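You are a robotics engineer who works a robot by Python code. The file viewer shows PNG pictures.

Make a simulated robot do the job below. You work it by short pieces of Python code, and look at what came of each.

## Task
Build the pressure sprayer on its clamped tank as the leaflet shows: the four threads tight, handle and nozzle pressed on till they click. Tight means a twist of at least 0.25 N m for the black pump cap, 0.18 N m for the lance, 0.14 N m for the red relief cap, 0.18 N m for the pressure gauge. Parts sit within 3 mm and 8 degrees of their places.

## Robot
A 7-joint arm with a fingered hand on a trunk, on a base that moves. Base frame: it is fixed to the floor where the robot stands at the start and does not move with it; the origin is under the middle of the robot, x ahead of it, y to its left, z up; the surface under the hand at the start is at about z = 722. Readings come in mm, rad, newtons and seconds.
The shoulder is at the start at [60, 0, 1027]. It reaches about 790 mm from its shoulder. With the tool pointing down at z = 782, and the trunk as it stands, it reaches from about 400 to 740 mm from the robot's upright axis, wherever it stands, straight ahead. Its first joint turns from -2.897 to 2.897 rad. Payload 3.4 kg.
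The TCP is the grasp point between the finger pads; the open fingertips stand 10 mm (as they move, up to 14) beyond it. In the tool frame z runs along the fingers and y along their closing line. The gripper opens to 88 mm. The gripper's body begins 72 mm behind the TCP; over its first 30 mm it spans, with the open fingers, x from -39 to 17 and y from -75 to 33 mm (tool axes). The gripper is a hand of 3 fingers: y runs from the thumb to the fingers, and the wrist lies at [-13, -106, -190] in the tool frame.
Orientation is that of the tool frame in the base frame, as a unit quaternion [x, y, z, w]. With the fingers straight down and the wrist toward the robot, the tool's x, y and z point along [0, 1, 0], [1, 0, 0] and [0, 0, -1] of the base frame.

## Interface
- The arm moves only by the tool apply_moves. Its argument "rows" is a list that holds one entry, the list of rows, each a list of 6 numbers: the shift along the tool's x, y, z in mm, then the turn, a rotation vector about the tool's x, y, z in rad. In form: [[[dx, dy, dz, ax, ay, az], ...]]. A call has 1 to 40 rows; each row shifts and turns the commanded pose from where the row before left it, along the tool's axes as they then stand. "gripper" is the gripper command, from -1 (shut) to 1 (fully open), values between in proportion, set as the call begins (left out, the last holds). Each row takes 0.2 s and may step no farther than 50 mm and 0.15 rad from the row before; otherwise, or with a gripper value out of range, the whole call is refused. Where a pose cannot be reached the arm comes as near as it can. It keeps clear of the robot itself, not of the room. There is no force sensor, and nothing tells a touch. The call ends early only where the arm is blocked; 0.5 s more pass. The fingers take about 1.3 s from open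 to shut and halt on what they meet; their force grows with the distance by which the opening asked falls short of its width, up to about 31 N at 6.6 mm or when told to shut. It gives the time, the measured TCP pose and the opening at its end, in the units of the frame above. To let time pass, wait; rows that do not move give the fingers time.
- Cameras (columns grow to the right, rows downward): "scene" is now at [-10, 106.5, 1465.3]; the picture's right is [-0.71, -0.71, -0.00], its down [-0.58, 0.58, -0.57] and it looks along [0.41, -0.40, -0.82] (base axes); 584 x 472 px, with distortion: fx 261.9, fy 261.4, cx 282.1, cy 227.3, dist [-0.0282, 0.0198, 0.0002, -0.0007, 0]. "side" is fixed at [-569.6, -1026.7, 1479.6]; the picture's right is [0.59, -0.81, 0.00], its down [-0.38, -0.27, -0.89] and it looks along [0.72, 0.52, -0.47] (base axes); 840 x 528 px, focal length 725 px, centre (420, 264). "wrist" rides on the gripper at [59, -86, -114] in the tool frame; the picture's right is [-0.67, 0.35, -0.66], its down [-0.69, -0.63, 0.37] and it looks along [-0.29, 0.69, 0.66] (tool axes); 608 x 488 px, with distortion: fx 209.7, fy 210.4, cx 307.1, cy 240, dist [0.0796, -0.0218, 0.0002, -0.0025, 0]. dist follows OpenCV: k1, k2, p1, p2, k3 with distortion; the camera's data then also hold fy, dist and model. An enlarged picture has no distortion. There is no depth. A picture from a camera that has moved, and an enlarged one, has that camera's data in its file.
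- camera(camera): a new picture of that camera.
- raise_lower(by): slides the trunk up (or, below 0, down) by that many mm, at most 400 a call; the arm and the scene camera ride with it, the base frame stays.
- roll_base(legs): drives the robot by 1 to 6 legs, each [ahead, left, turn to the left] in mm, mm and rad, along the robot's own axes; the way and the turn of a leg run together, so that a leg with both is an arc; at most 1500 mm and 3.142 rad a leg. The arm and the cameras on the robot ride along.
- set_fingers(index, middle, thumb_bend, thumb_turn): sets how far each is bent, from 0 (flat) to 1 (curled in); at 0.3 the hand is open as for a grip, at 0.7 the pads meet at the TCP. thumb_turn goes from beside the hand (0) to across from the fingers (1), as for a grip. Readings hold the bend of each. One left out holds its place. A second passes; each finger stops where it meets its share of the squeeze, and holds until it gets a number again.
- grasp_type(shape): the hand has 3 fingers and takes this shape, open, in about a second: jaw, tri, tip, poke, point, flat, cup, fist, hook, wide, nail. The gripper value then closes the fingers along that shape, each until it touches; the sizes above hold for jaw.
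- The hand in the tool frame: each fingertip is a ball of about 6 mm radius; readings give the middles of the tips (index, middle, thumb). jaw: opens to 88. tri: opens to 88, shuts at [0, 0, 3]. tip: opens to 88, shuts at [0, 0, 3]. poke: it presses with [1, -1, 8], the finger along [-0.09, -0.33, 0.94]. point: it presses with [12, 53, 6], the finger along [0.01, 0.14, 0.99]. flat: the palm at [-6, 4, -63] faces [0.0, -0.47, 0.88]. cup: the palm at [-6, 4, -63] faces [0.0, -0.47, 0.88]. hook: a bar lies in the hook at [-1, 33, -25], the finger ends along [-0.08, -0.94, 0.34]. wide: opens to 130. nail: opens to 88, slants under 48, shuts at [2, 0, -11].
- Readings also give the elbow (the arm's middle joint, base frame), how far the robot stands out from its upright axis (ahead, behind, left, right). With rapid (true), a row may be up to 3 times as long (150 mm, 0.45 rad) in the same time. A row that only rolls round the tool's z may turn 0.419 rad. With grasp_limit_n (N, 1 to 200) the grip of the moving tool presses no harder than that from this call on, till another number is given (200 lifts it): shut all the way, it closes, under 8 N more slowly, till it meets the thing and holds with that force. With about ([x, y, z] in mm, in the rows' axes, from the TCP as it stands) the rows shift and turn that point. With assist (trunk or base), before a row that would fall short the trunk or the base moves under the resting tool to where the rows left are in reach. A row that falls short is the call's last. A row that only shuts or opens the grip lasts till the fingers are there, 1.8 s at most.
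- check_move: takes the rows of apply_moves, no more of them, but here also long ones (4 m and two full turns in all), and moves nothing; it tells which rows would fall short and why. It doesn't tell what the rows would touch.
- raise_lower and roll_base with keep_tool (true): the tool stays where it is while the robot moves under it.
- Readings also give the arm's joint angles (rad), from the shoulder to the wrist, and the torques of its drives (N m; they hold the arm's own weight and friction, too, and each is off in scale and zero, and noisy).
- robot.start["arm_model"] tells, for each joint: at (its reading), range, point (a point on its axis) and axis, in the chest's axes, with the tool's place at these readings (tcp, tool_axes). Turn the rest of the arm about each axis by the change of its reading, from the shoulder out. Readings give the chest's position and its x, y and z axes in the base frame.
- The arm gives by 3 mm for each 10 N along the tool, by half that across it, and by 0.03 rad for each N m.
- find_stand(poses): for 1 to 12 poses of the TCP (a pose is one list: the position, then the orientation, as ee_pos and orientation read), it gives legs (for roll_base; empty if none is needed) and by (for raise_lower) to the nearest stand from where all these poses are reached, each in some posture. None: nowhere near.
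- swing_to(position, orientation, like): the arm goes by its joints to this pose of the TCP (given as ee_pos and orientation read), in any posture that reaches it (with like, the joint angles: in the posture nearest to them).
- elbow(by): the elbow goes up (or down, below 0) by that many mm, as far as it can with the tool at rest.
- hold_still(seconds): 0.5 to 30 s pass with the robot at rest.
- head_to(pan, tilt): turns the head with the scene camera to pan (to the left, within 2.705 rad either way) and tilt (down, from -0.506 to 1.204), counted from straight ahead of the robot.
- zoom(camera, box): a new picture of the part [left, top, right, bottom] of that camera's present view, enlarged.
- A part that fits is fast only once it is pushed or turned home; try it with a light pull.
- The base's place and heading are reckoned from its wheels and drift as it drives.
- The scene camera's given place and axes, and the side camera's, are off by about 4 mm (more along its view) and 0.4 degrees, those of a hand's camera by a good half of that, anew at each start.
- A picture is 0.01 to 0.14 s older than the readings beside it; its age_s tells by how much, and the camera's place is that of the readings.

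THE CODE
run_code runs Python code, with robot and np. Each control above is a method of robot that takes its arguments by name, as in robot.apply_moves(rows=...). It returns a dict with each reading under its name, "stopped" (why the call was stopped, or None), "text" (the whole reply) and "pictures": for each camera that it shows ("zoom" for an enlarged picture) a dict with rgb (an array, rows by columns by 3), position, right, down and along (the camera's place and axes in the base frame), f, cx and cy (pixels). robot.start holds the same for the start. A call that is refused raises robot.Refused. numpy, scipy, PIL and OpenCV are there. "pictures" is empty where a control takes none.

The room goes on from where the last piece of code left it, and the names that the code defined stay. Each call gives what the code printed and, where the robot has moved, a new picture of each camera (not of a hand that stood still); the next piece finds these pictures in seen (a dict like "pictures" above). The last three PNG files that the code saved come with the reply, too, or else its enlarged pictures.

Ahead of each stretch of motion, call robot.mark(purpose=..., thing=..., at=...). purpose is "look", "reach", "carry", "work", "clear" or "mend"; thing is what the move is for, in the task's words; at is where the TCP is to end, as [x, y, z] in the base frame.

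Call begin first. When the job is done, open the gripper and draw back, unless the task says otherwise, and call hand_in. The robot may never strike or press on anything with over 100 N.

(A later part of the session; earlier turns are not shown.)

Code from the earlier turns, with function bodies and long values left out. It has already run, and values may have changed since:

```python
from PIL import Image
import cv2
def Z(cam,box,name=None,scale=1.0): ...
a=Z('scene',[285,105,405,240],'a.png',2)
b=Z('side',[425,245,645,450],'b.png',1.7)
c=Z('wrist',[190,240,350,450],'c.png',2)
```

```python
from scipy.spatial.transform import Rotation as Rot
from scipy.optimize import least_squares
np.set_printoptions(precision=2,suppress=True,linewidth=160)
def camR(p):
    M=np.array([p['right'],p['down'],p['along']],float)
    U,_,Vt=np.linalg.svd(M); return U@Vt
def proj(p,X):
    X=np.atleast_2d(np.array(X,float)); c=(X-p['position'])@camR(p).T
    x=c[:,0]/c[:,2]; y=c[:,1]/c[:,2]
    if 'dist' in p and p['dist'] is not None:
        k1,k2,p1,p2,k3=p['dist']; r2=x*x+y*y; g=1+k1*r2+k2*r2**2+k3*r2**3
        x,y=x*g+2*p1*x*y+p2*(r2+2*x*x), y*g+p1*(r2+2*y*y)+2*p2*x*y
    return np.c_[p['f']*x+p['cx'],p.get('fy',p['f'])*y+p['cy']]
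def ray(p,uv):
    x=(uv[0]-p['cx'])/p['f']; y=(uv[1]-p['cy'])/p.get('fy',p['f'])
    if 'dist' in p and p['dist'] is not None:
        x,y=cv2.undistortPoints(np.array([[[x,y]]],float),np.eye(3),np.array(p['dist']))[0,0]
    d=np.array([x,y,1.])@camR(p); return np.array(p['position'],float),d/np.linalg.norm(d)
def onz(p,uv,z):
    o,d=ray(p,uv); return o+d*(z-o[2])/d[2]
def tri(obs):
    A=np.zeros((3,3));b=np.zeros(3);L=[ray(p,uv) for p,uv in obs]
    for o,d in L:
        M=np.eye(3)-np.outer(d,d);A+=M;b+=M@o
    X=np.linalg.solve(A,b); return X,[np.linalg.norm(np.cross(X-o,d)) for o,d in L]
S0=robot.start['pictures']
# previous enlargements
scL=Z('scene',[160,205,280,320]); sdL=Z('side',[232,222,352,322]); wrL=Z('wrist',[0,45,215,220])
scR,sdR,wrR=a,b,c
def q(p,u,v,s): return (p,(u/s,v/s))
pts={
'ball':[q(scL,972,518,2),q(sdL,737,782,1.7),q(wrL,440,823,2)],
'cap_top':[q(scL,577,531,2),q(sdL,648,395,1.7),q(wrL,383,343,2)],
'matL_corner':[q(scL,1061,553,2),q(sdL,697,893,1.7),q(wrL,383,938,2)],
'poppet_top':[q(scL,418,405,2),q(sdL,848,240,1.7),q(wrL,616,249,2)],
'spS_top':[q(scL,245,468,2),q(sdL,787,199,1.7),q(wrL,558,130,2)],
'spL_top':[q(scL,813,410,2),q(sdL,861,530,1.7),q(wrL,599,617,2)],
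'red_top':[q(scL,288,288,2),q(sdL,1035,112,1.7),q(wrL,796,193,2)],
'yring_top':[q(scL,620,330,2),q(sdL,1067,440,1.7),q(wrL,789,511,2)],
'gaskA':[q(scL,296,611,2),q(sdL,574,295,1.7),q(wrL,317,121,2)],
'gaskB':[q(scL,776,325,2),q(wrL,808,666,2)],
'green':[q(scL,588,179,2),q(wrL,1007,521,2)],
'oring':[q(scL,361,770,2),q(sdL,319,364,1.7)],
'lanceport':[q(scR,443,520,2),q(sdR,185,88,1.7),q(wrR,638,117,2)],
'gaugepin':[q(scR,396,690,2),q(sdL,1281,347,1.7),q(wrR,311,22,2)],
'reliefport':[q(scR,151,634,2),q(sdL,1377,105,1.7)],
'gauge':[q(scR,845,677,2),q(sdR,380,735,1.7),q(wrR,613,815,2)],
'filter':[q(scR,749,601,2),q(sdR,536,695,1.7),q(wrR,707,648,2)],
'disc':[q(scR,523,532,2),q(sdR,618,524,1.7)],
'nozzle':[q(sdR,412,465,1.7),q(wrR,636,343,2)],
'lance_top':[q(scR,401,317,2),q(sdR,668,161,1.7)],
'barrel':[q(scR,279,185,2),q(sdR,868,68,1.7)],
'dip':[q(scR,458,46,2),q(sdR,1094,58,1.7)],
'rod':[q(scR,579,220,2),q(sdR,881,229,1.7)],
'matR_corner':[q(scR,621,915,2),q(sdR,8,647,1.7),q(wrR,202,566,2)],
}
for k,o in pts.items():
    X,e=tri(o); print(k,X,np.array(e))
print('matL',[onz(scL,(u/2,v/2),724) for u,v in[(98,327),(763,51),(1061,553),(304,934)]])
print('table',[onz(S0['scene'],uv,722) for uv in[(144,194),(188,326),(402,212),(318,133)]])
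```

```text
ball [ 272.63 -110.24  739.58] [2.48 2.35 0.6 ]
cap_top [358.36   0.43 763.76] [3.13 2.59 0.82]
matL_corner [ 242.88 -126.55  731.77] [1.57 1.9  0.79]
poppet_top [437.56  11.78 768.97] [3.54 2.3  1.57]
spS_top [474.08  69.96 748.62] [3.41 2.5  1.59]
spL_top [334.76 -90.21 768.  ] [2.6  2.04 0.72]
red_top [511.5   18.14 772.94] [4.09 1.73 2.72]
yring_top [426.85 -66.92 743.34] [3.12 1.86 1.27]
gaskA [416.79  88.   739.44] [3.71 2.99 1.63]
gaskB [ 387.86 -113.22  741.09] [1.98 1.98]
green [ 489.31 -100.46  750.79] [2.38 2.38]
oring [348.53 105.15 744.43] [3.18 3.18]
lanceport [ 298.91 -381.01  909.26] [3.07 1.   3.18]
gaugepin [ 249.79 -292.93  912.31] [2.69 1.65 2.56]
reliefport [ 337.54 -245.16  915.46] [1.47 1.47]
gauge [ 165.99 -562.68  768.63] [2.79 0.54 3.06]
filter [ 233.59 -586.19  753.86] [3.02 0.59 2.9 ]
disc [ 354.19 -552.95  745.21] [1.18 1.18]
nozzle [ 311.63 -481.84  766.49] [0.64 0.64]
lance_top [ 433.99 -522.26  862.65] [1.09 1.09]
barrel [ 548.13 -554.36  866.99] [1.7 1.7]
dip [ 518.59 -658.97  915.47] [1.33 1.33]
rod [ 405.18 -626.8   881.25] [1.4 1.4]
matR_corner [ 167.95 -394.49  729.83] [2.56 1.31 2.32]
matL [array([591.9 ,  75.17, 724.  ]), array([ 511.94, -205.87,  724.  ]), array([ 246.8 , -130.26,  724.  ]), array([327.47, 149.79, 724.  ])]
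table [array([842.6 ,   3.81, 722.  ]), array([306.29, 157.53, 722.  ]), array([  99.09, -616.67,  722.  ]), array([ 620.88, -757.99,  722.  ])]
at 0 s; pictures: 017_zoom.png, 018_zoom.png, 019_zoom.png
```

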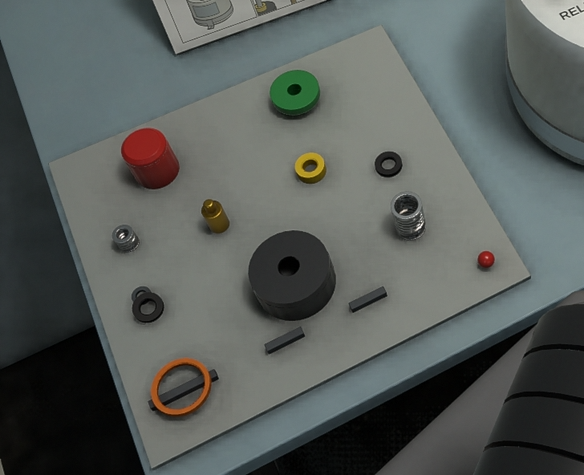

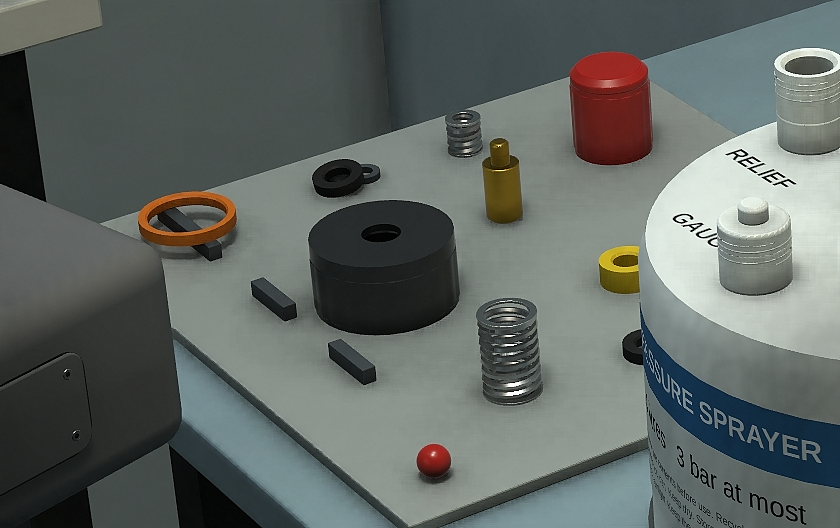

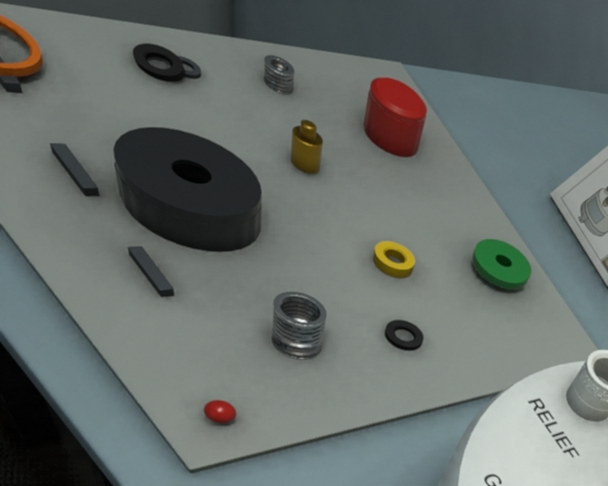

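```python
sc,sd,wr=S0['scene'],S0['side'],S0['wrist']
print('platform',[onz(sc,uv,874) for uv in[(195,362),(270,295),(388,368),(280,450)]])
print('plat side',[onz(sd,uv,874) for uv in[(243,270),(120,325)]], tri([(sc,(195,362)),(sd,(195,246))]))
X,e=tri([q(scR,1058,680,2),q(sdR,341,838,1.7)]);print('nb table corner',X,e)
print([onz(scR,(u/2,v/2),X[2]) for u,v in [(410,88),(1058,680),(1140,625)]])
print('left table',tri([(sc,(145,305)),(sd,(231,217))]))
print('leaflet',tri([(sc,(155,130)),(sd,(431,126))]),tri([(sc,(280,98)),(sd,(563,181))]),onz(sd,(496,323),724),onz(sc,(192,217),724))
print('base',[onz(sd,uv,250) for uv in[(205,466),(290,520),(140,490)]])
Image.fromarray(sc['rgb']).resize((1168,944),Image.LANCZOS).save('a.png')
Image.fromarray(sd['rgb']).resize((1680,1056),Image.LANCZOS).save('b.png')
c=Z('side',[330,225,450,370],'c.png',1.7)
```

```text
platform [array([170.95, 176.98, 874.  ]), array([166.27, -28.75, 874.  ]), array([-112.97,  -91.75,  874.  ]), array([-49.25, 151.04, 874.  ])]
plat side [array([ 158.57, -109.36,  874.  ]), array([-75.96, -92.97, 874.  ])] (array([224.17, 170.69, 799.92]), [np.float64(33.32486366409339), np.float64(33.32486366409334)])
nb table corner [  83.6  -603.01  802.29] [np.float64(1.333481242299816), np.float64(1.333481242299886)]
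[array([ 620.87, -760.79,  802.29]), array([  84.73, -604.24,  802.29]), array([  74.24, -664.57,  802.29])]
left table (array([389.49, 200.09, 811.58]), [np.float64(0.31991351259505196), np.float64(0.31991351259509965)])
leaflet (array([ 738.8 , -106.03,  994.63]), [np.float64(3.350610603951295), np.float64(3.350610603951383)]) (array([ 606.81, -498.68,  992.19]), [np.float64(2.40202547422742), np.float64(2.4020254742274596)]) [ 479.74 -444.36  724.  ] [616.2  -63.79 724.  ]
base [array([183.34, 155.37, 250.  ]), array([ 184.37, -126.75,  250.  ]), array([ 45.4 , 213.77, 250.  ])]
at 0 s; pictures: a.png, b.png, c.png
```

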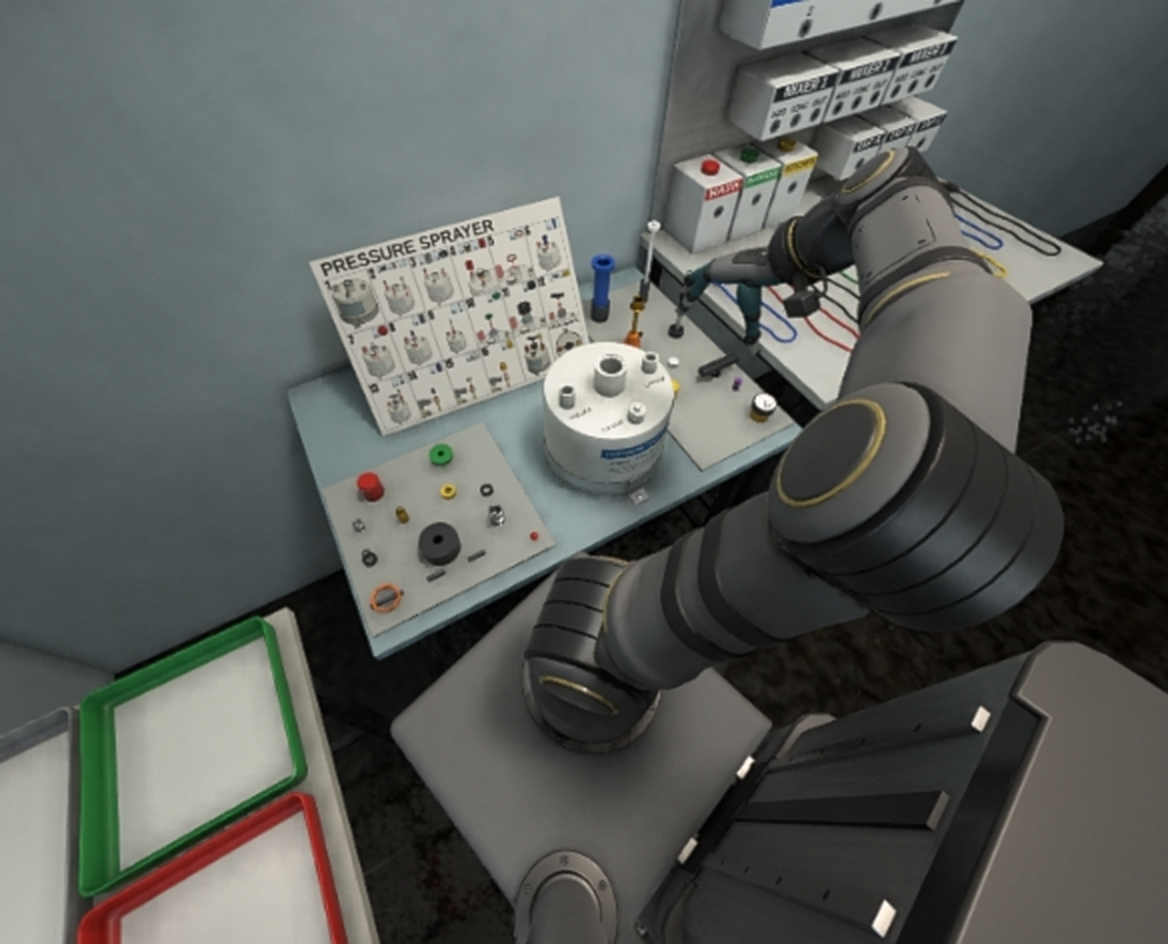

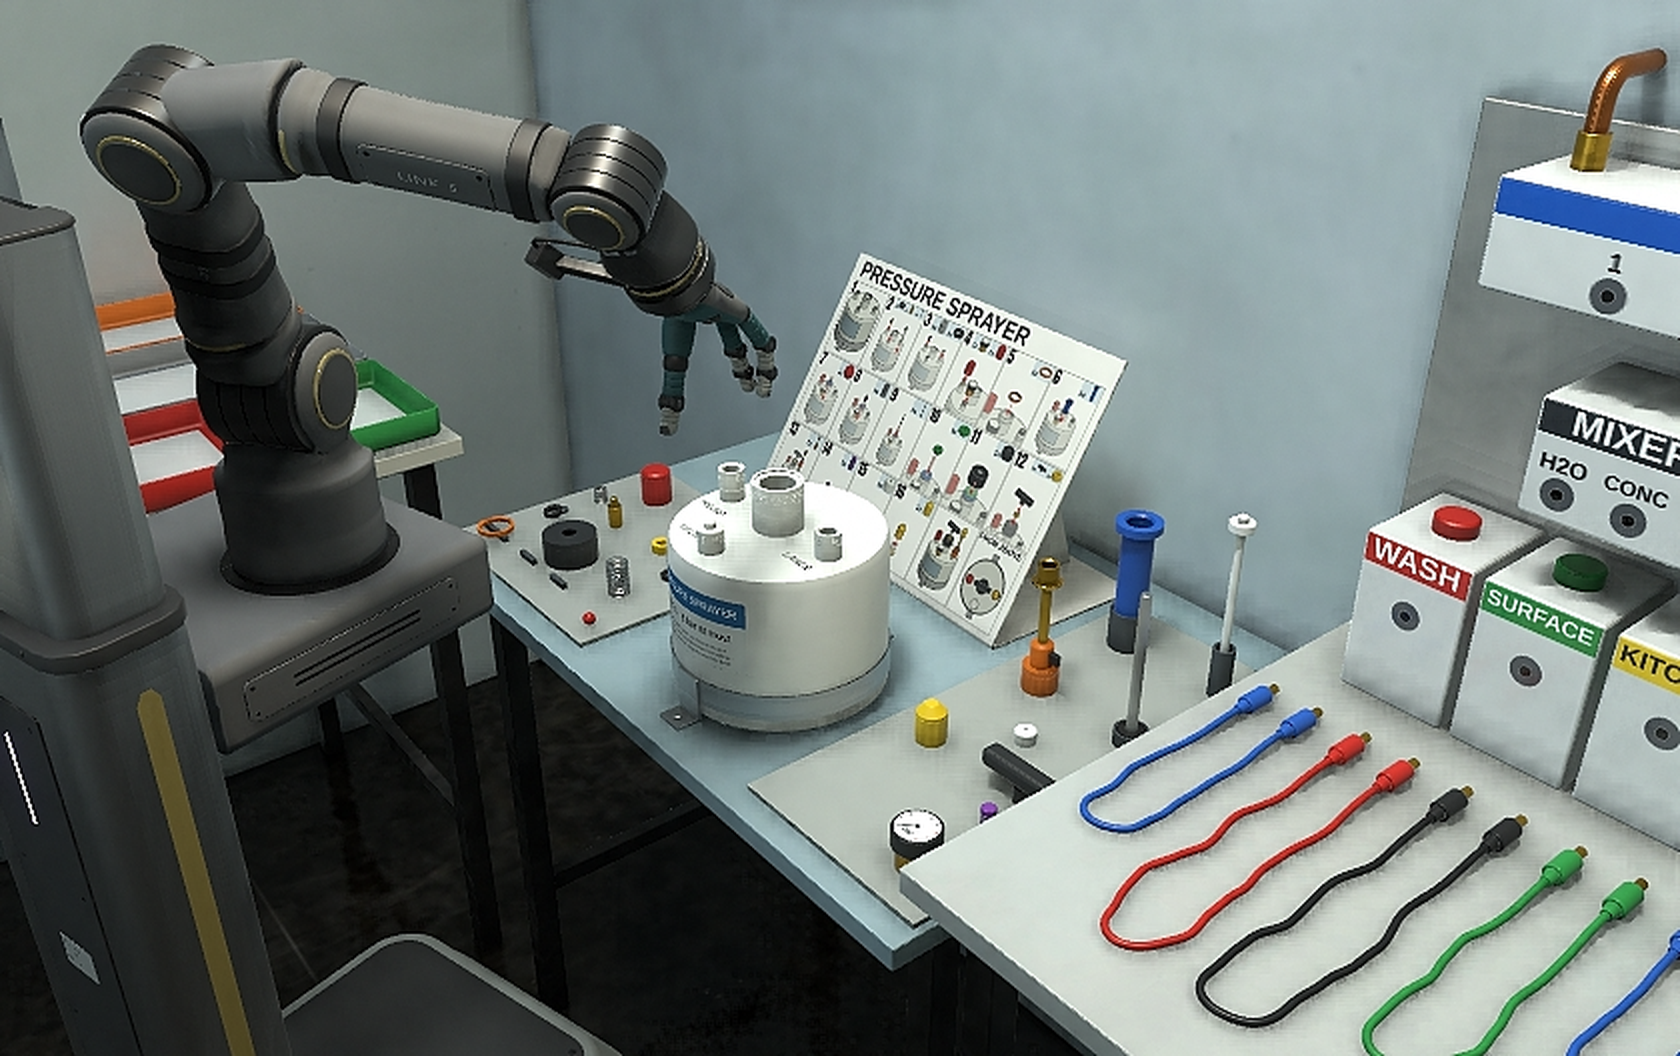

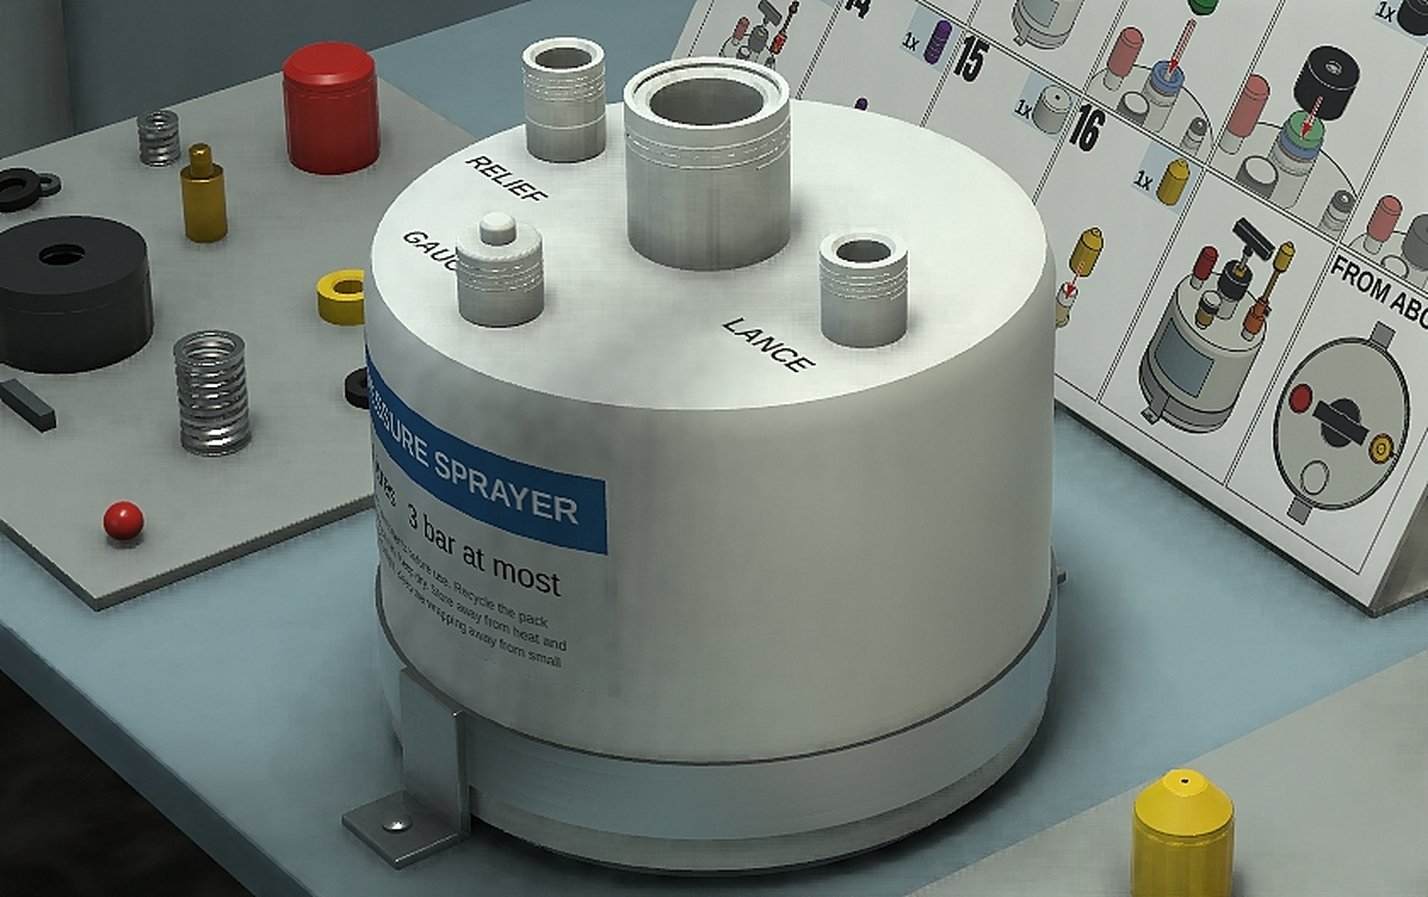

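```python
AM=robot.start['arm_model']
q0=np.array(AM['at']); QR=np.array(AM['range']); AP=np.array(AM['point']); AA=np.array(AM['axis']); AA/=np.linalg.norm(AA,axis=1)[:,None]
T0p=np.array(AM['tcp']); T0R=np.array(AM['tool_axes']).T
def rod(a,t):
    K=np.array([[0,-a[2],a[1]],[a[2],0,-a[0]],[-a[1],a[0],0]]);return np.eye(3)+np.sin(t)*K+(1-np.cos(t))*K@K
def fk(qq):
    R=np.eye(3);t=np.zeros(3);P=[];A=[]
    for i in range(7):
        P.append(R@AP[i]+t);A.append(R@AA[i])
        Ri=rod(AA[i],qq[i]-q0[i]); t=R@(AP[i]-Ri@AP[i])+t; R=R@Ri
    return R@T0p+t,R@T0R,np.array(P),np.array(A)
def ik(p,R,qs,it=60):
    qq=np.array(qs,float)
    for _ in range(it):
        pp,RR,P,A=fk(qq)
        e=np.r_[(p-pp)/300,Rot.from_matrix(R@RR.T).as_rotvec()]
        if np.linalg.norm(e)<1e-3: return qq,True
        J=np.vstack([np.cross(A,pp-P).T/300,A.T])
        free=np.ones(7,bool)
        for k in range(3):
            Jf=J*free; dq=Jf.T@np.linalg.solve(Jf@Jf.T+1e-3*np.eye(6),e)
            bad=((qq+dq<QR[:,0]+.03)|(qq+dq>QR[:,1]-.03))&free
            if not bad.any():break
            free&=~bad
        n=np.abs(dq).max()
        qq=np.clip(qq+dq*min(1,0.3/max(n,1e-9)),QR[:,0]+.03,QR[:,1]-.03)
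    return qq,False
def Rdown(yaw):  # yaw = heading of tool y (thumb -> fingers), deg
    a=np.radians(yaw); y=np.array([np.cos(a),np.sin(a),0]); z=np.array([0,0,-1.]); return np.c_[np.cross(y,z),y,z]
print(fk(q0)[2])
def yawrange(X,stand,hz=1027.9):
    bx,by,h=stand; Rb=Rot.from_euler('z',h).as_matrix()
    p=Rb.T@(np.array(X,float)-[bx,by,hz])
    az=np.degrees(np.arctan2(p[1],p[0]-60))
    qs=np.array([-np.radians(az),0.3,0,1.5,0,0.6,0])
    best=None
    for s in (q0.copy(),):
        s=s.copy(); s[0]=-np.radians(az); s[2]=-0.01;s[1]=0.3;s[4]=0;s[5]=.6; s[6]=Q7
        qq,ok=ik(p,Rdown(az),s,100)
    if not ok: return None
    out=[]
    for sg in(-1,1):
        qc=qq.copy();y=az
        while abs(y-az)<200:
            qn,ok=ik(p,Rdown(y+sg*10),qc,25)
            if not ok or np.abs(qn-qc).max()>0.7:break
            qc=qn;y+=sg*10
        out.append(round(y+np.degrees(h)))
    return round(az+np.degrees(h)),out,qq.round(2)
for q7 in (-1.57,0,1.57):
    Q7=q7;print(fk([0,0.3,0,1.5,0,0.6,q7])[:2])
```

```text
[[  60.9    0.  -153.2]
 [  61.     0.     0.3]
 [  29.8  -13.7   70.6]
 [ -30.   -77.5  234.1]
 [   2.7 -176.6  247.4]
 [  96.  -362.6  211.3]
 [ 138.1 -362.7  155.3]]
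(array([617.13, -29.53,  33.77]), array([[-0.74,  0.41,  0.54],
       [ 0.  ,  0.8 , -0.6 ],
       [-0.67, -0.44, -0.59]]))
(array([604.67,  12.78,  22.38]), array([[-0.  ,  1.  ,  0.09],
       [ 1.  ,  0.  , -0.  ],
       [-0.  ,  0.09, -1.  ]]))
(array([635.89,  29.7 ,  50.92]), array([[ 0.74,  0.41,  0.54],
       [ 0.  , -0.8 ,  0.6 ],
       [ 0.67, -0.44, -0.59]]))
at 0 s; pictures: none, as the robot has not moved
```

```python
Q7=0
tg={'gaugeport':(250,-293,945),'relief':(337,-245,945),'neck':(318,-313,945),'rodtop':(318,-313,1090),'lancetop':(299,-381,1020),'dipabove':(299,-381,1110),
'dip':(519,-659,905),'barrel':(548,-554,860),'rod':(405,-627,860),'gauge':(166,-563,760),'filter':(234,-586,745),'disc':(354,-553,735),'lance':(434,-522,855),
'ball':(273,-110,735),'oring':(348,105,735),'red':(511,18,760),'spS':(474,70,740),'gaskB':(388,-113,730),'spL':(335,-90,755)}
import time
for stand in [(0,0,0),(0,-130,0),(0,-170,-0.26),(20,-160,-0.5),(-20,-200,-0.26)]:
    t=time.time();print(stand)
    for k,X in tg.items(): print('   ',k,yawrange(X,stand))
    print(time.time()-t)
```

```text
(0, 0, 0)
    gaugeport (-57, [-257, 143], array([ 0.32, -0.31, -0.67,  2.44, -0.53,  0.34,  0.41]))
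    relief (-41, [-231, 159], array([ 0.75, -0.16, -0.03,  2.36,  0.09,  0.29, -0.13]))
    neck (-51, [-231, 129], array([ 0.92, -0.03, -0.01,  2.22,  0.09,  0.3 , -0.13]))
    rodtop (-51, [-171, 69], array([ 0.91, -0.18, -0.02,  1.9 ,  0.04,  0.78, -0.06]))
    lancetop (-58, [-188, 62], array([ 1.05,  0.02, -0.  ,  1.91,  0.05,  0.56, -0.07]))
    dipabove (-58, [-168, 42], array([ 1.04, -0.01, -0.01,  1.66,  0.03,  0.85, -0.05]))
    dip None
    barrel None
    rod None
    gauge (-79, [-169, -9], array([ 1.43,  0.94,  0.03,  1.45,  0.02,  0.1 , -0.06]))
    filter (-73, [-133, -23], array([ 1.32,  1.11,  0.02,  1.18,  0.02,  0.21, -0.05]))
    disc (-62, [-112, -22], array([ 1.12,  1.2 ,  0.02,  1.04,  0.02,  0.26, -0.05]))
    lance (-54, [-104, -14], array([ 0.98,  1.  ,  0.01,  0.99,  0.02,  0.51, -0.04]))
    ball None
    oring None
    red (2, [-178, 192], array([ 0.06,  0.64,  0.07,  2.07,  0.02, -0.21, -0.08]))
    spS (10, [-20, 210], array([-0.05,  0.65,  0.07,  2.18,  0.01, -0.33, -0.08]))
    gaskB None
    spL None
2.3178277015686035
(0, -130, 0)
    gaugeport None
    relief None
    neck None
    rodtop (-35, [-155, 95], array([ 0.64, -0.53, -0.03,  2.18,  0.02,  0.85, -0.06]))
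    lancetop (-46, [-216, 124], array([ 0.84, -0.38, -0.03,  2.29,  0.04,  0.58, -0.08]))
    dipabove (-46, [-156, 64], array([ 0.83, -0.41, -0.02,  2.03,  0.03,  0.88, -0.06]))
    dip None
    barrel (-41, [-91, -11], array([ 0.74,  1.02,  0.01,  0.94,  0.02,  0.54, -0.04]))
    rod (-55, [-125, 5], array([ 1.  ,  0.82,  0.01,  1.29,  0.03,  0.39, -0.05]))
    gauge (-76, [-266, 114], array([ 1.44,  0.63,  0.08,  2.09,  0.02, -0.22, -0.09]))
    filter (-69, [-209, 51], array([ 1.29,  0.77,  0.06,  1.88,  0.02, -0.15, -0.08]))
    disc (-55, [-175, 45], array([ 1.04,  0.86,  0.05,  1.74,  0.02, -0.1 , -0.07]))
    lance (-46, [-156, 44], array([ 0.86,  0.61,  0.02,  1.67,  0.04,  0.21, -0.07]))
    ball None
    oring (39, [-161, 239], array([-0.48,  0.6 ,  0.15,  2.36,  0.05, -0.46, -0.16]))
    red (18, [-132, 158], array([-0.23,  0.69,  0.05,  1.97,  0.02, -0.16, -0.07]))
    spS (26, [-144, 206], array([-0.36,  0.72,  0.06,  2.01,  0.01, -0.24, -0.07]))
    gaskB None
    spL None
2.310722827911377
(0, -170, -0.26)
    gaugeport None
    relief None
    neck None
    rodtop (-26, [-166, 94], array([ 0.21, -0.64, -0.04,  2.25,  0.01,  0.89, -0.05]))
    lancetop (-39, [-219, 151], array([ 0.44, -0.53, -0.04,  2.41,  0.02,  0.62, -0.07]))
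    dipabove (-39, [-159, 81], array([ 0.44, -0.55, -0.03,  2.13,  0.02,  0.92, -0.06]))
    dip (-46, [-76, -26], array([ 0.56,  1.05,  0.  ,  0.73,  0.02,  0.71, -0.04]))
    barrel (-37, [-107, 13], array([ 0.42,  0.85,  0.01,  1.23,  0.03,  0.41, -0.05]))
    rod (-52, [-142, 28], array([ 0.69,  0.67,  0.02,  1.56,  0.03,  0.27, -0.06]))
    gauge (-74, [-284, 126], array([ 1.21,  0.53,  0.13,  2.31,  0.03, -0.34, -0.12]))
    filter (-66, [-256, 134], array([ 1.01,  0.66,  0.08,  2.11,  0.02, -0.28, -0.09]))
    disc (-51, [-201, 89], array([ 0.72,  0.76,  0.06,  1.95,  0.01, -0.21, -0.08]))
    lance (-42, [-172, 78], array([ 0.53,  0.5 ,  0.04,  1.86,  0.04,  0.14, -0.08]))
    ball None
    oring (45, [-155, 245], array([-0.92,  0.66,  0.09,  2.21,  0.02, -0.37, -0.1 ]))
    red (24, [-106, 144], array([-0.61,  0.74,  0.04,  1.86,  0.02, -0.1 , -0.07]))
    spS (32, [-108, 152], array([-0.74,  0.78,  0.05,  1.88,  0.01, -0.16, -0.06]))
    gaskB None
    spL None
2.038846969604492
(20, -160, -0.5)
    gaugeport None
    relief None
    neck None
    rodtop (-27, [-167, 113], array([-0.02, -0.71, -0.04,  2.29,  0.01,  0.92, -0.05]))
    lancetop (-40, [-230, 150], array([-0.5 , -0.74, -0.54,  2.45, -0.67,  0.78,  0.52]))
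    dipabove (-40, [-160, 80], array([ 0.22, -0.61, -0.03,  2.16,  0.01,  0.94, -0.05]))
    dip (-46, [-86, -16], array([ 0.34,  0.96,  0.  ,  0.89,  0.02,  0.64, -0.04]))
    barrel (-38, [-108, 22], array([ 0.19,  0.8 ,  0.01,  1.33,  0.03,  0.37, -0.05]))
    rod (-53, [-153, 37], array([ 0.47,  0.63,  0.02,  1.63,  0.03,  0.24, -0.06]))
    gauge (-76, [-276, 124], array([ 1.01,  0.52,  0.13,  2.34,  0.03, -0.36, -0.12]))
    filter (-68, [-258, 132], array([ 0.8 ,  0.65,  0.08,  2.15,  0.02, -0.3 , -0.09]))
    disc (-52, [-222, 128], array([ 0.51,  0.74,  0.06,  2.  ,  0.01, -0.24, -0.08]))
    lance (-43, [-183, 87], array([ 0.32,  0.46,  0.04,  1.92,  0.05,  0.11, -0.08]))
    ball None
    oring (47, [-153, 247], array([-1.19,  0.64,  0.09,  2.24,  0.02, -0.38, -0.1 ]))
    red (25, [-115, 155], array([-0.87,  0.71,  0.05,  1.92,  0.02, -0.13, -0.07]))
    spS (33, [-117, 163], array([-1.  ,  0.76,  0.05,  1.93,  0.01, -0.19, -0.07]))
    gaskB None
    spL None
2.2442166805267334
(-20, -200, -0.26)
    gaugeport None
    relief None
    neck None
    rodtop (-19, [-159, 101], array([ 0.09, -0.62, -0.03,  2.23,  0.01,  0.88, -0.05]))
    lancetop (-32, [-212, 158], array([ 0.32, -0.54, -0.04,  2.41,  0.02,  0.62, -0.07]))
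    dipabove (-32, [-142, 88], array([ 0.33, -0.56, -0.03,  2.13,  0.02,  0.92, -0.06]))
    dip (-43, [-83, -23], array([ 0.51,  1.  ,  0.  ,  0.82,  0.02,  0.67, -0.04]))
    barrel (-34, [-104, 16], array([ 0.36,  0.85,  0.01,  1.24,  0.03,  0.41, -0.05]))
    rod (-48, [-148, 42], array([ 0.63,  0.63,  0.02,  1.62,  0.03,  0.25, -0.06]))
    gauge (-70, [-270, 130], array([ 1.21,  0.5 ,  0.19,  2.4 ,  0.07, -0.39, -0.18]))
    filter (-62, [-92, 138], array([ 0.95,  0.63,  0.08,  2.19,  0.01, -0.32, -0.09]))
    disc (-47, [-217, 113], array([ 0.65,  0.74,  0.06,  1.99,  0.01, -0.24, -0.08]))
    lance (-38, [-168, 82], array([ 0.47,  0.49,  0.04,  1.88,  0.04,  0.13, -0.08]))
    ball None
    oring (46, [-134, 236], array([-0.97,  0.71,  0.06,  2.06,  0.01, -0.28, -0.07]))
    red (26, [-84, 126], array([-0.66,  0.81,  0.03,  1.71,  0.02, -0.02, -0.06]))
    spS (33, [-77, 133], array([-0.78,  0.85,  0.04,  1.72,  0.01, -0.08, -0.06]))
    gaskB (16, [-184, 216], array([-0.33,  0.62,  0.16,  2.38,  0.05, -0.49, -0.16]))
    spL None
2.039881467819214
at 0 s; pictures: none, as the robot has not moved
```

```python
from PIL import ImageDraw
SIZE={'scene':(584,472),'side':(840,528),'wrist':(608,488)}
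def zat(cam,X,zoom=6,base=None):
    b=base if base is not None else robot.camera(camera=cam)['pictures'][cam]
    uv=proj(b,X)[0];W,H=SIZE[cam];w,h=W/zoom/2,H/zoom/2
    u=np.clip(uv[0],w,W-w-1);v=np.clip(uv[1],h,H-h-1)
    p=robot.zoom(camera=cam,box=[float(u-w),float(v-h),float(u+w),float(v+h)])['pictures']['zoom'];p['cam']=cam
    return p
def crop(p,X,half,out=500,draw=None,gamma=1.0):
    uv=proj(p,X)[0];d=np.dot(np.array(X)-p['position'],p['along']);hp=half*p['f']/d;s=out/(2*hp)
    M=np.array([[s,0,out/2-s*uv[0]],[0,s,out/2-s*uv[1]]])
    im=cv2.warpAffine(p['rgb'],M,(out,out),flags=cv2.INTER_CUBIC)
    if gamma!=1: im=(255*(im/255.)**gamma).astype(np.uint8)
    c={k:v for k,v in p.items()};c['rgb']=im;c['f']=p['f']*s;c['cx']=s*p['cx']+M[0,2];c['cy']=s*p['cy']+M[1,2]
    if 'fy' in c:c['fy']=p['fy']*s
    return c
def sheet(ims,name,cols=3):
    ims=[i['rgb'] if isinstance(i,dict) else i for i in ims]
    h=max(i.shape[0] for i in ims);w=max(i.shape[1] for i in ims);rows=-(-len(ims)//cols)
    S=np.zeros((rows*h,min(cols,len(ims))*w,3),np.uint8)
    for k,i in enumerate(ims):S[k//cols*h:k//cols*h+i.shape[0],k%cols*w:k%cols*w+i.shape[1]]=i
    Image.fromarray(S).save(name)
R0={k:tri(o)[0] for k,o in pts.items()}
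R0['neck']=np.array([318,-313,925.])
L=[]
for k in['gaugepin','reliefport','neck','lanceport']:
    for cam in['side','scene','wrist']:
        X=R0[k]-[0,0,10];L.append(crop(zat(cam,X,6,S0[cam]),X,35,420))
sheet(L[:6],'a.png');sheet(L[6:],'b.png')
L=[]
for k,dz in[('dip',-15),('barrel',-15),('lance_top',-15),('lance_top',-105),('rod',-15),('nozzle',-15),('disc',-5),('gauge',-15),('filter',-5)]:
    X=R0[k]+[0,0,dz];L.append(crop(zat('side',X,6,S0['side']),X,35,420))
sheet(L,'c.png')
```

```text
at 0 s; pictures: a.png, b.png, c.png
```

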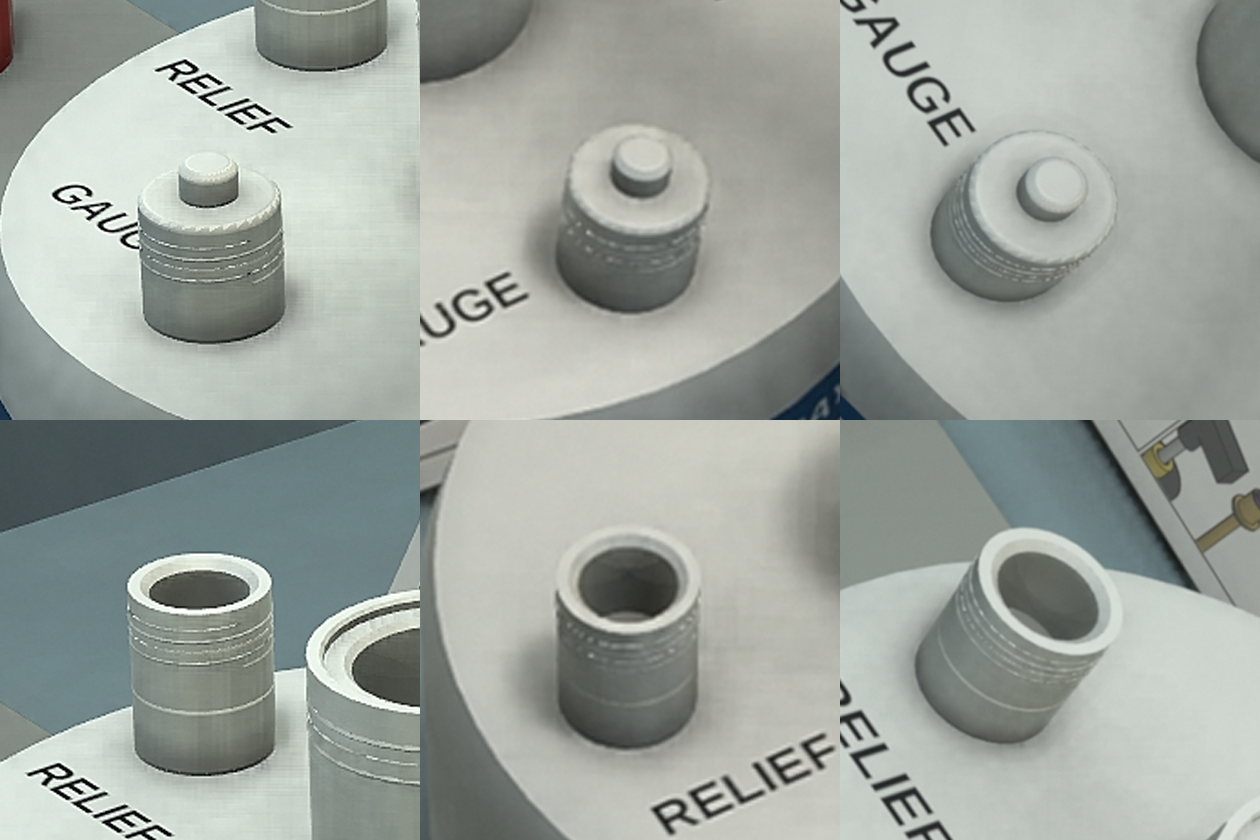

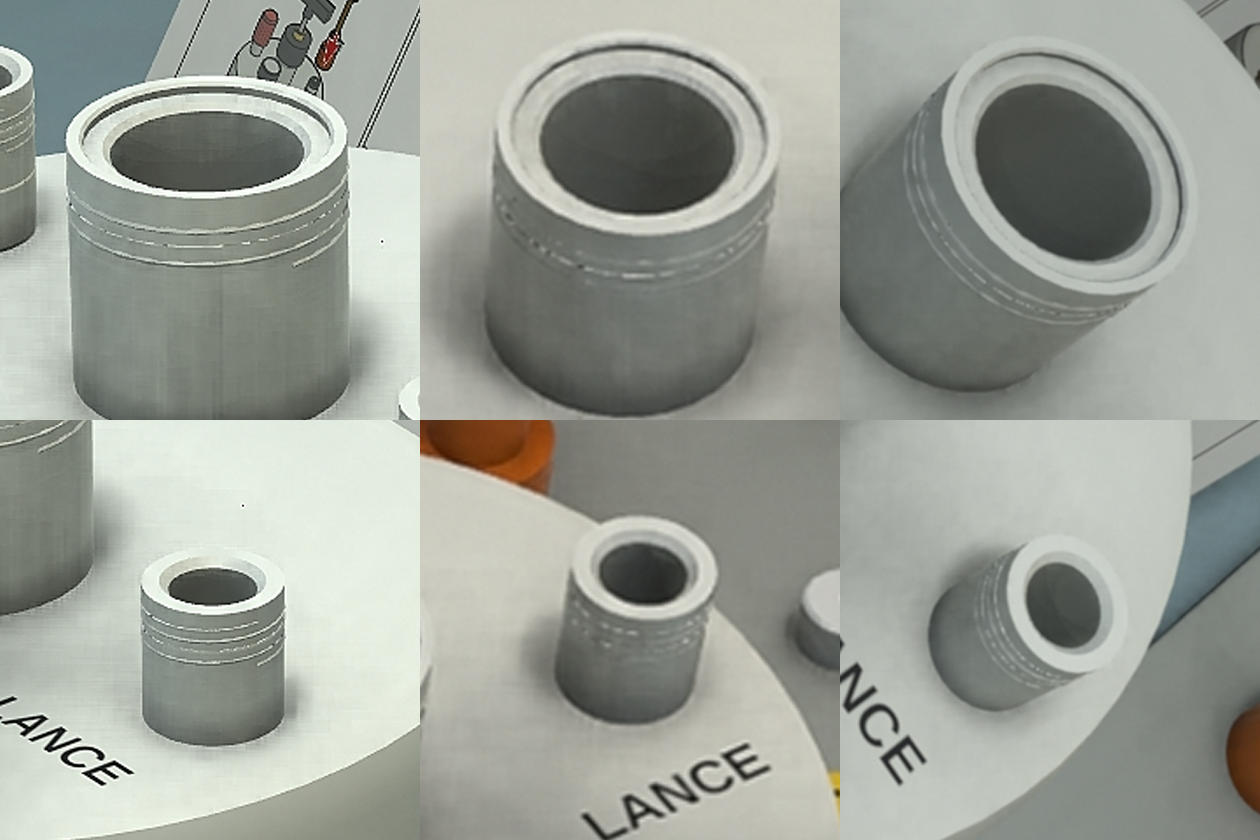

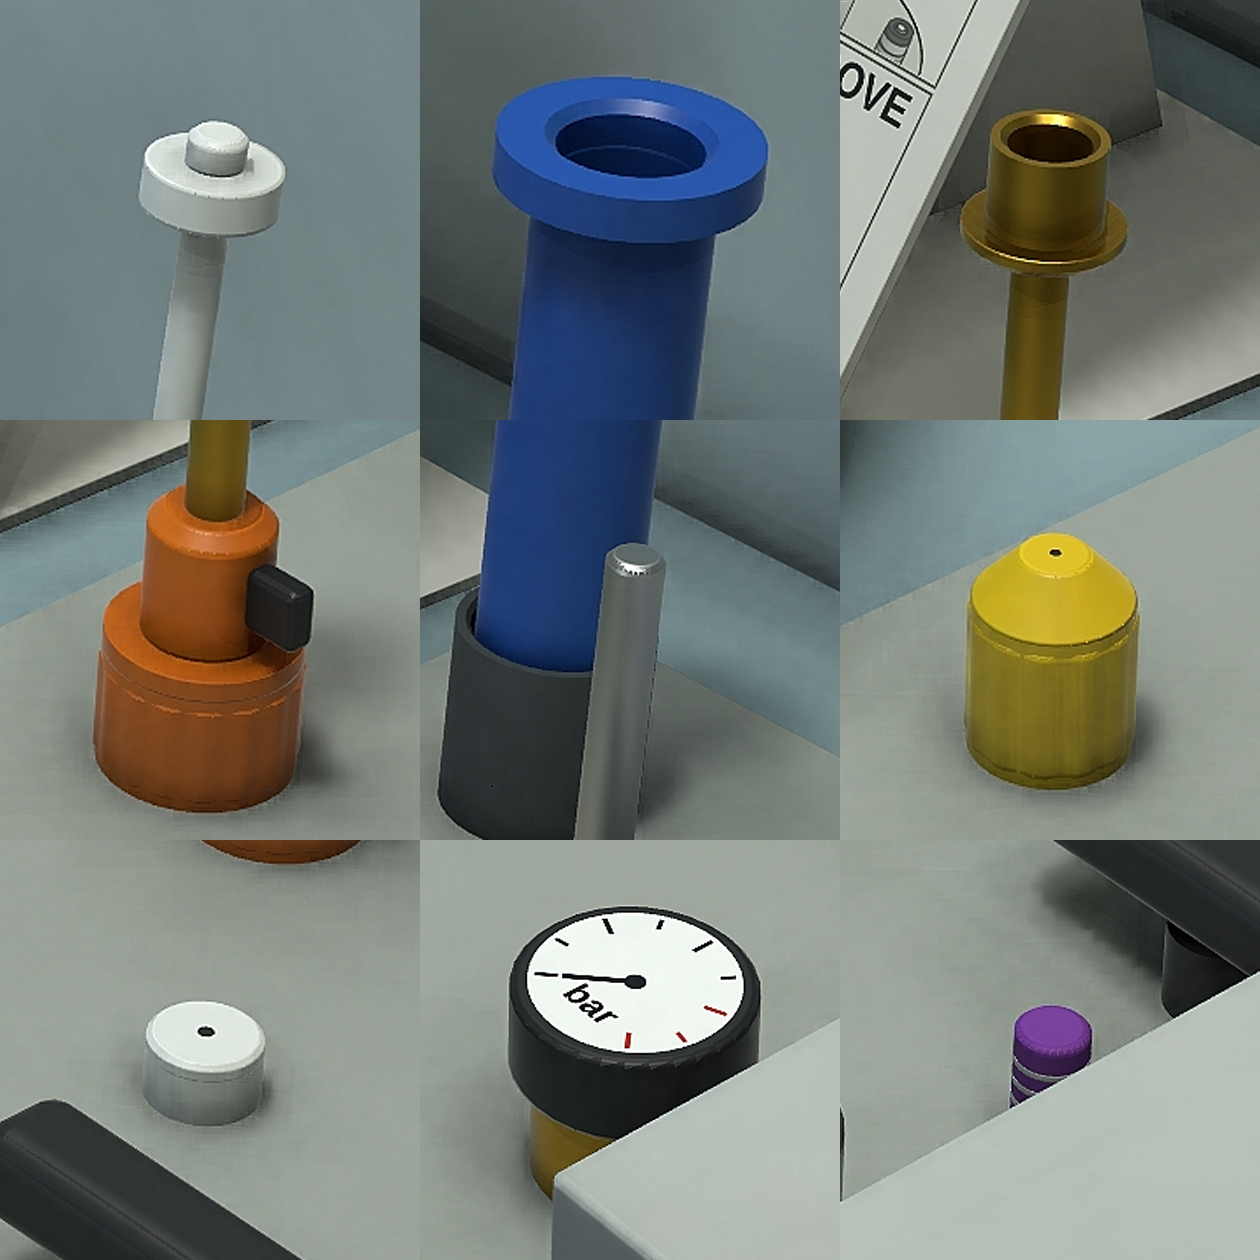

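```python
for q4 in(0.035,0.3,0.6,1,2.2,2.4,2.566):
    P=fk([0,0.3,0,q4,0,0.6,0])[2];print(q4,np.linalg.norm(P[5]-P[1]))
def wd(X,yaw,S):
    return np.linalg.norm(np.array(X)+Rdown(yaw)@[-13,-106,-190]-S)
def okyaws(X,S,lo=215,hi=560):
    az=np.degrees(np.arctan2(X[1]-S[1],X[0]-S[0]))
    return round(az),''.join('#' if lo<wd(X,az+d,S)<hi else '.' for d in range(-180,181,15)),round(wd(X,az,S))
print(robot.find_stand(poses=[list(map(float,tg[k]))+Rot.from_matrix(Rdown(y)).as_quat().tolist() for k,y in[('dip',-40),('ball',20),('red',20),('oring',40),('gaugeport',-15),('neck',-15),('gauge',-60)]])['text'])
for S in[(0,-260,1028),(-20,-300,1028),(-30,-300,980),(0,-230,980)]:
    print(S)
    for k,X in tg.items():print('  %10s'%k,*okyaws(X,np.array(S)))
```

```text
0.035 572.1071124116473
0.3 574.8771505839932
0.6 565.9477462905588
1 534.5083791552036
2.2 323.22610836462735
2.4 274.83350411137275
2.566 232.86159255989455
legs: None
by: None
(0, -260, 1028)
   gaugeport -8 #########......########## 182
      relief 3 ######################### 255
        neck -9 ######################### 242
      rodtop -9 ######################### 332
    lancetop -22 ######################### 283
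    dipabove -22 ######################### 348
         dip -38 ...........##............ 553
      barrel -28 .........######.......... 517
         rod -42 ......############....... 441
       gauge -61 ######################### 252
      filter -54 ######################### 310
        disc -40 ..####################... 368
       lance -31 ....################..... 402
        ball 29 ######################### 230
       oring 46 .....##############...... 412
         red 29 .......##########........ 482
         spS 35 .......##########........ 482
       gaskB 21 ######################### 328
         spL 27 ######################### 282
(-20, -300, 1028)
   gaugeport 1 ##########....########### 196
      relief 9 ######################### 277
        neck -2 ######################### 256
      rodtop -2 ######################### 343
    lancetop -14 ######################### 288
    dipabove -14 ######################### 352
         dip -34 ..........####........... 546
      barrel -24 .........######.......... 517
         rod -38 ......#############...... 431
       gauge -55 ######################### 230
      filter -48 ######################### 292
        disc -34 ..####################... 361
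       lance -26 ....################..... 400
        ball 33 ######################### 264
       oring 48 ......############....... 453
         red 31 .........######.......... 519
         spS 37 .........######.......... 521
       gaskB 25 .######################.. 360
         spL 31 ######################### 318
(-30, -300, 980)
   gaugeport 1 ######################### 233
      relief 9 ######################### 307
        neck -2 ######################### 288
      rodtop -2 ######################### 386
    lancetop -14 ######################### 328
    dipabove -14 ######################### 396
         dip -33 ......................... 562
      barrel -24 .........######.......... 530
         rod -37 ......############....... 444
       gauge -53 ######################### 224
      filter -47 ######################### 287
        disc -33 ..####################... 358
       lance -26 .....##############...... 414
        ball 32 ######################### 258
       oring 47 ......############....... 452
         red 30 .........######.......... 523
         spS 36 .........######.......... 522
       gaskB 24 ..####################... 357
         spL 30 ######################### 317
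(0, -230, 980)
   gaugeport -14 ######################### 217
      relief -3 ######################### 279
        neck -15 ######################### 272
      rodtop -15 ######################### 374
    lancetop -27 ######################### 325
    dipabove -27 ######################### 394
         dip -40 ......................... 579
      barrel -31 ..........#####.......... 535
         rod -44 .......##########........ 467
       gauge -64 ######################### 268
      filter -57 ######################### 323
        disc -42 ...##################.... 377
       lance -34 .....##############...... 422
        ball 24 ##########....########### 200
       oring 44 ...##################.... 381
         red 26 .......##########........ 463
         spS 32 .......###########....... 458
       gaskB 17 ######################### 305
         spL 23 ######################### 260
at 0 s; pictures: scene, wrist, side
```

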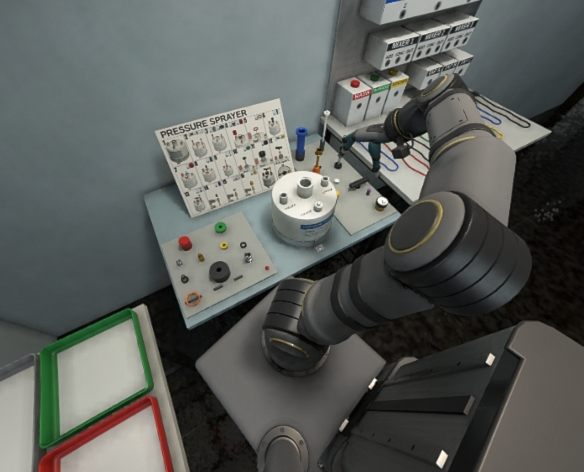

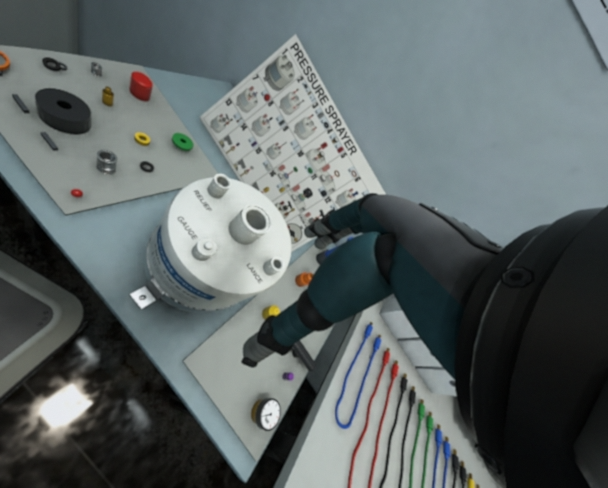

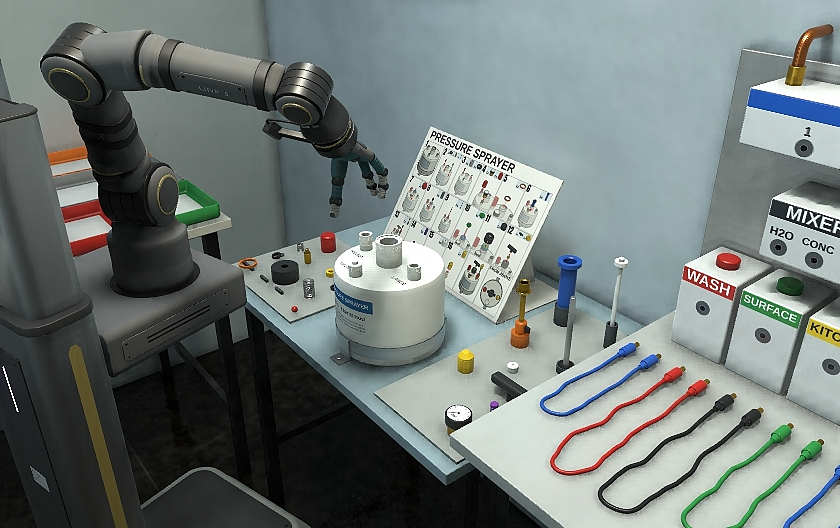

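```python
Z0={}
def zset(k,X):
    for cam in['side','scene','wrist']: Z0[k,cam]=zat(cam,X,6,S0[cam])
L=[]
for k,dz in[('gaskA',-2),('gaskB',-2),('oring',-3),('poppet_top',-18),('spS_top',-8),('spL_top',-18),('green',-6),('yring_top',-4),('red_top',-18)]:
    X=R0[k]+[0,0,dz];zset(k,X);L.append([crop(Z0[k,c],X,30,420,gamma=0.7) for c in['side','scene','wrist']])
sheet(sum(L[:3],[]),'a.png');sheet(sum(L[3:6],[]),'b.png');sheet(sum(L[6:],[]),'c.png')
```

```text
at 0 s; pictures: a.png, b.png, c.png
```

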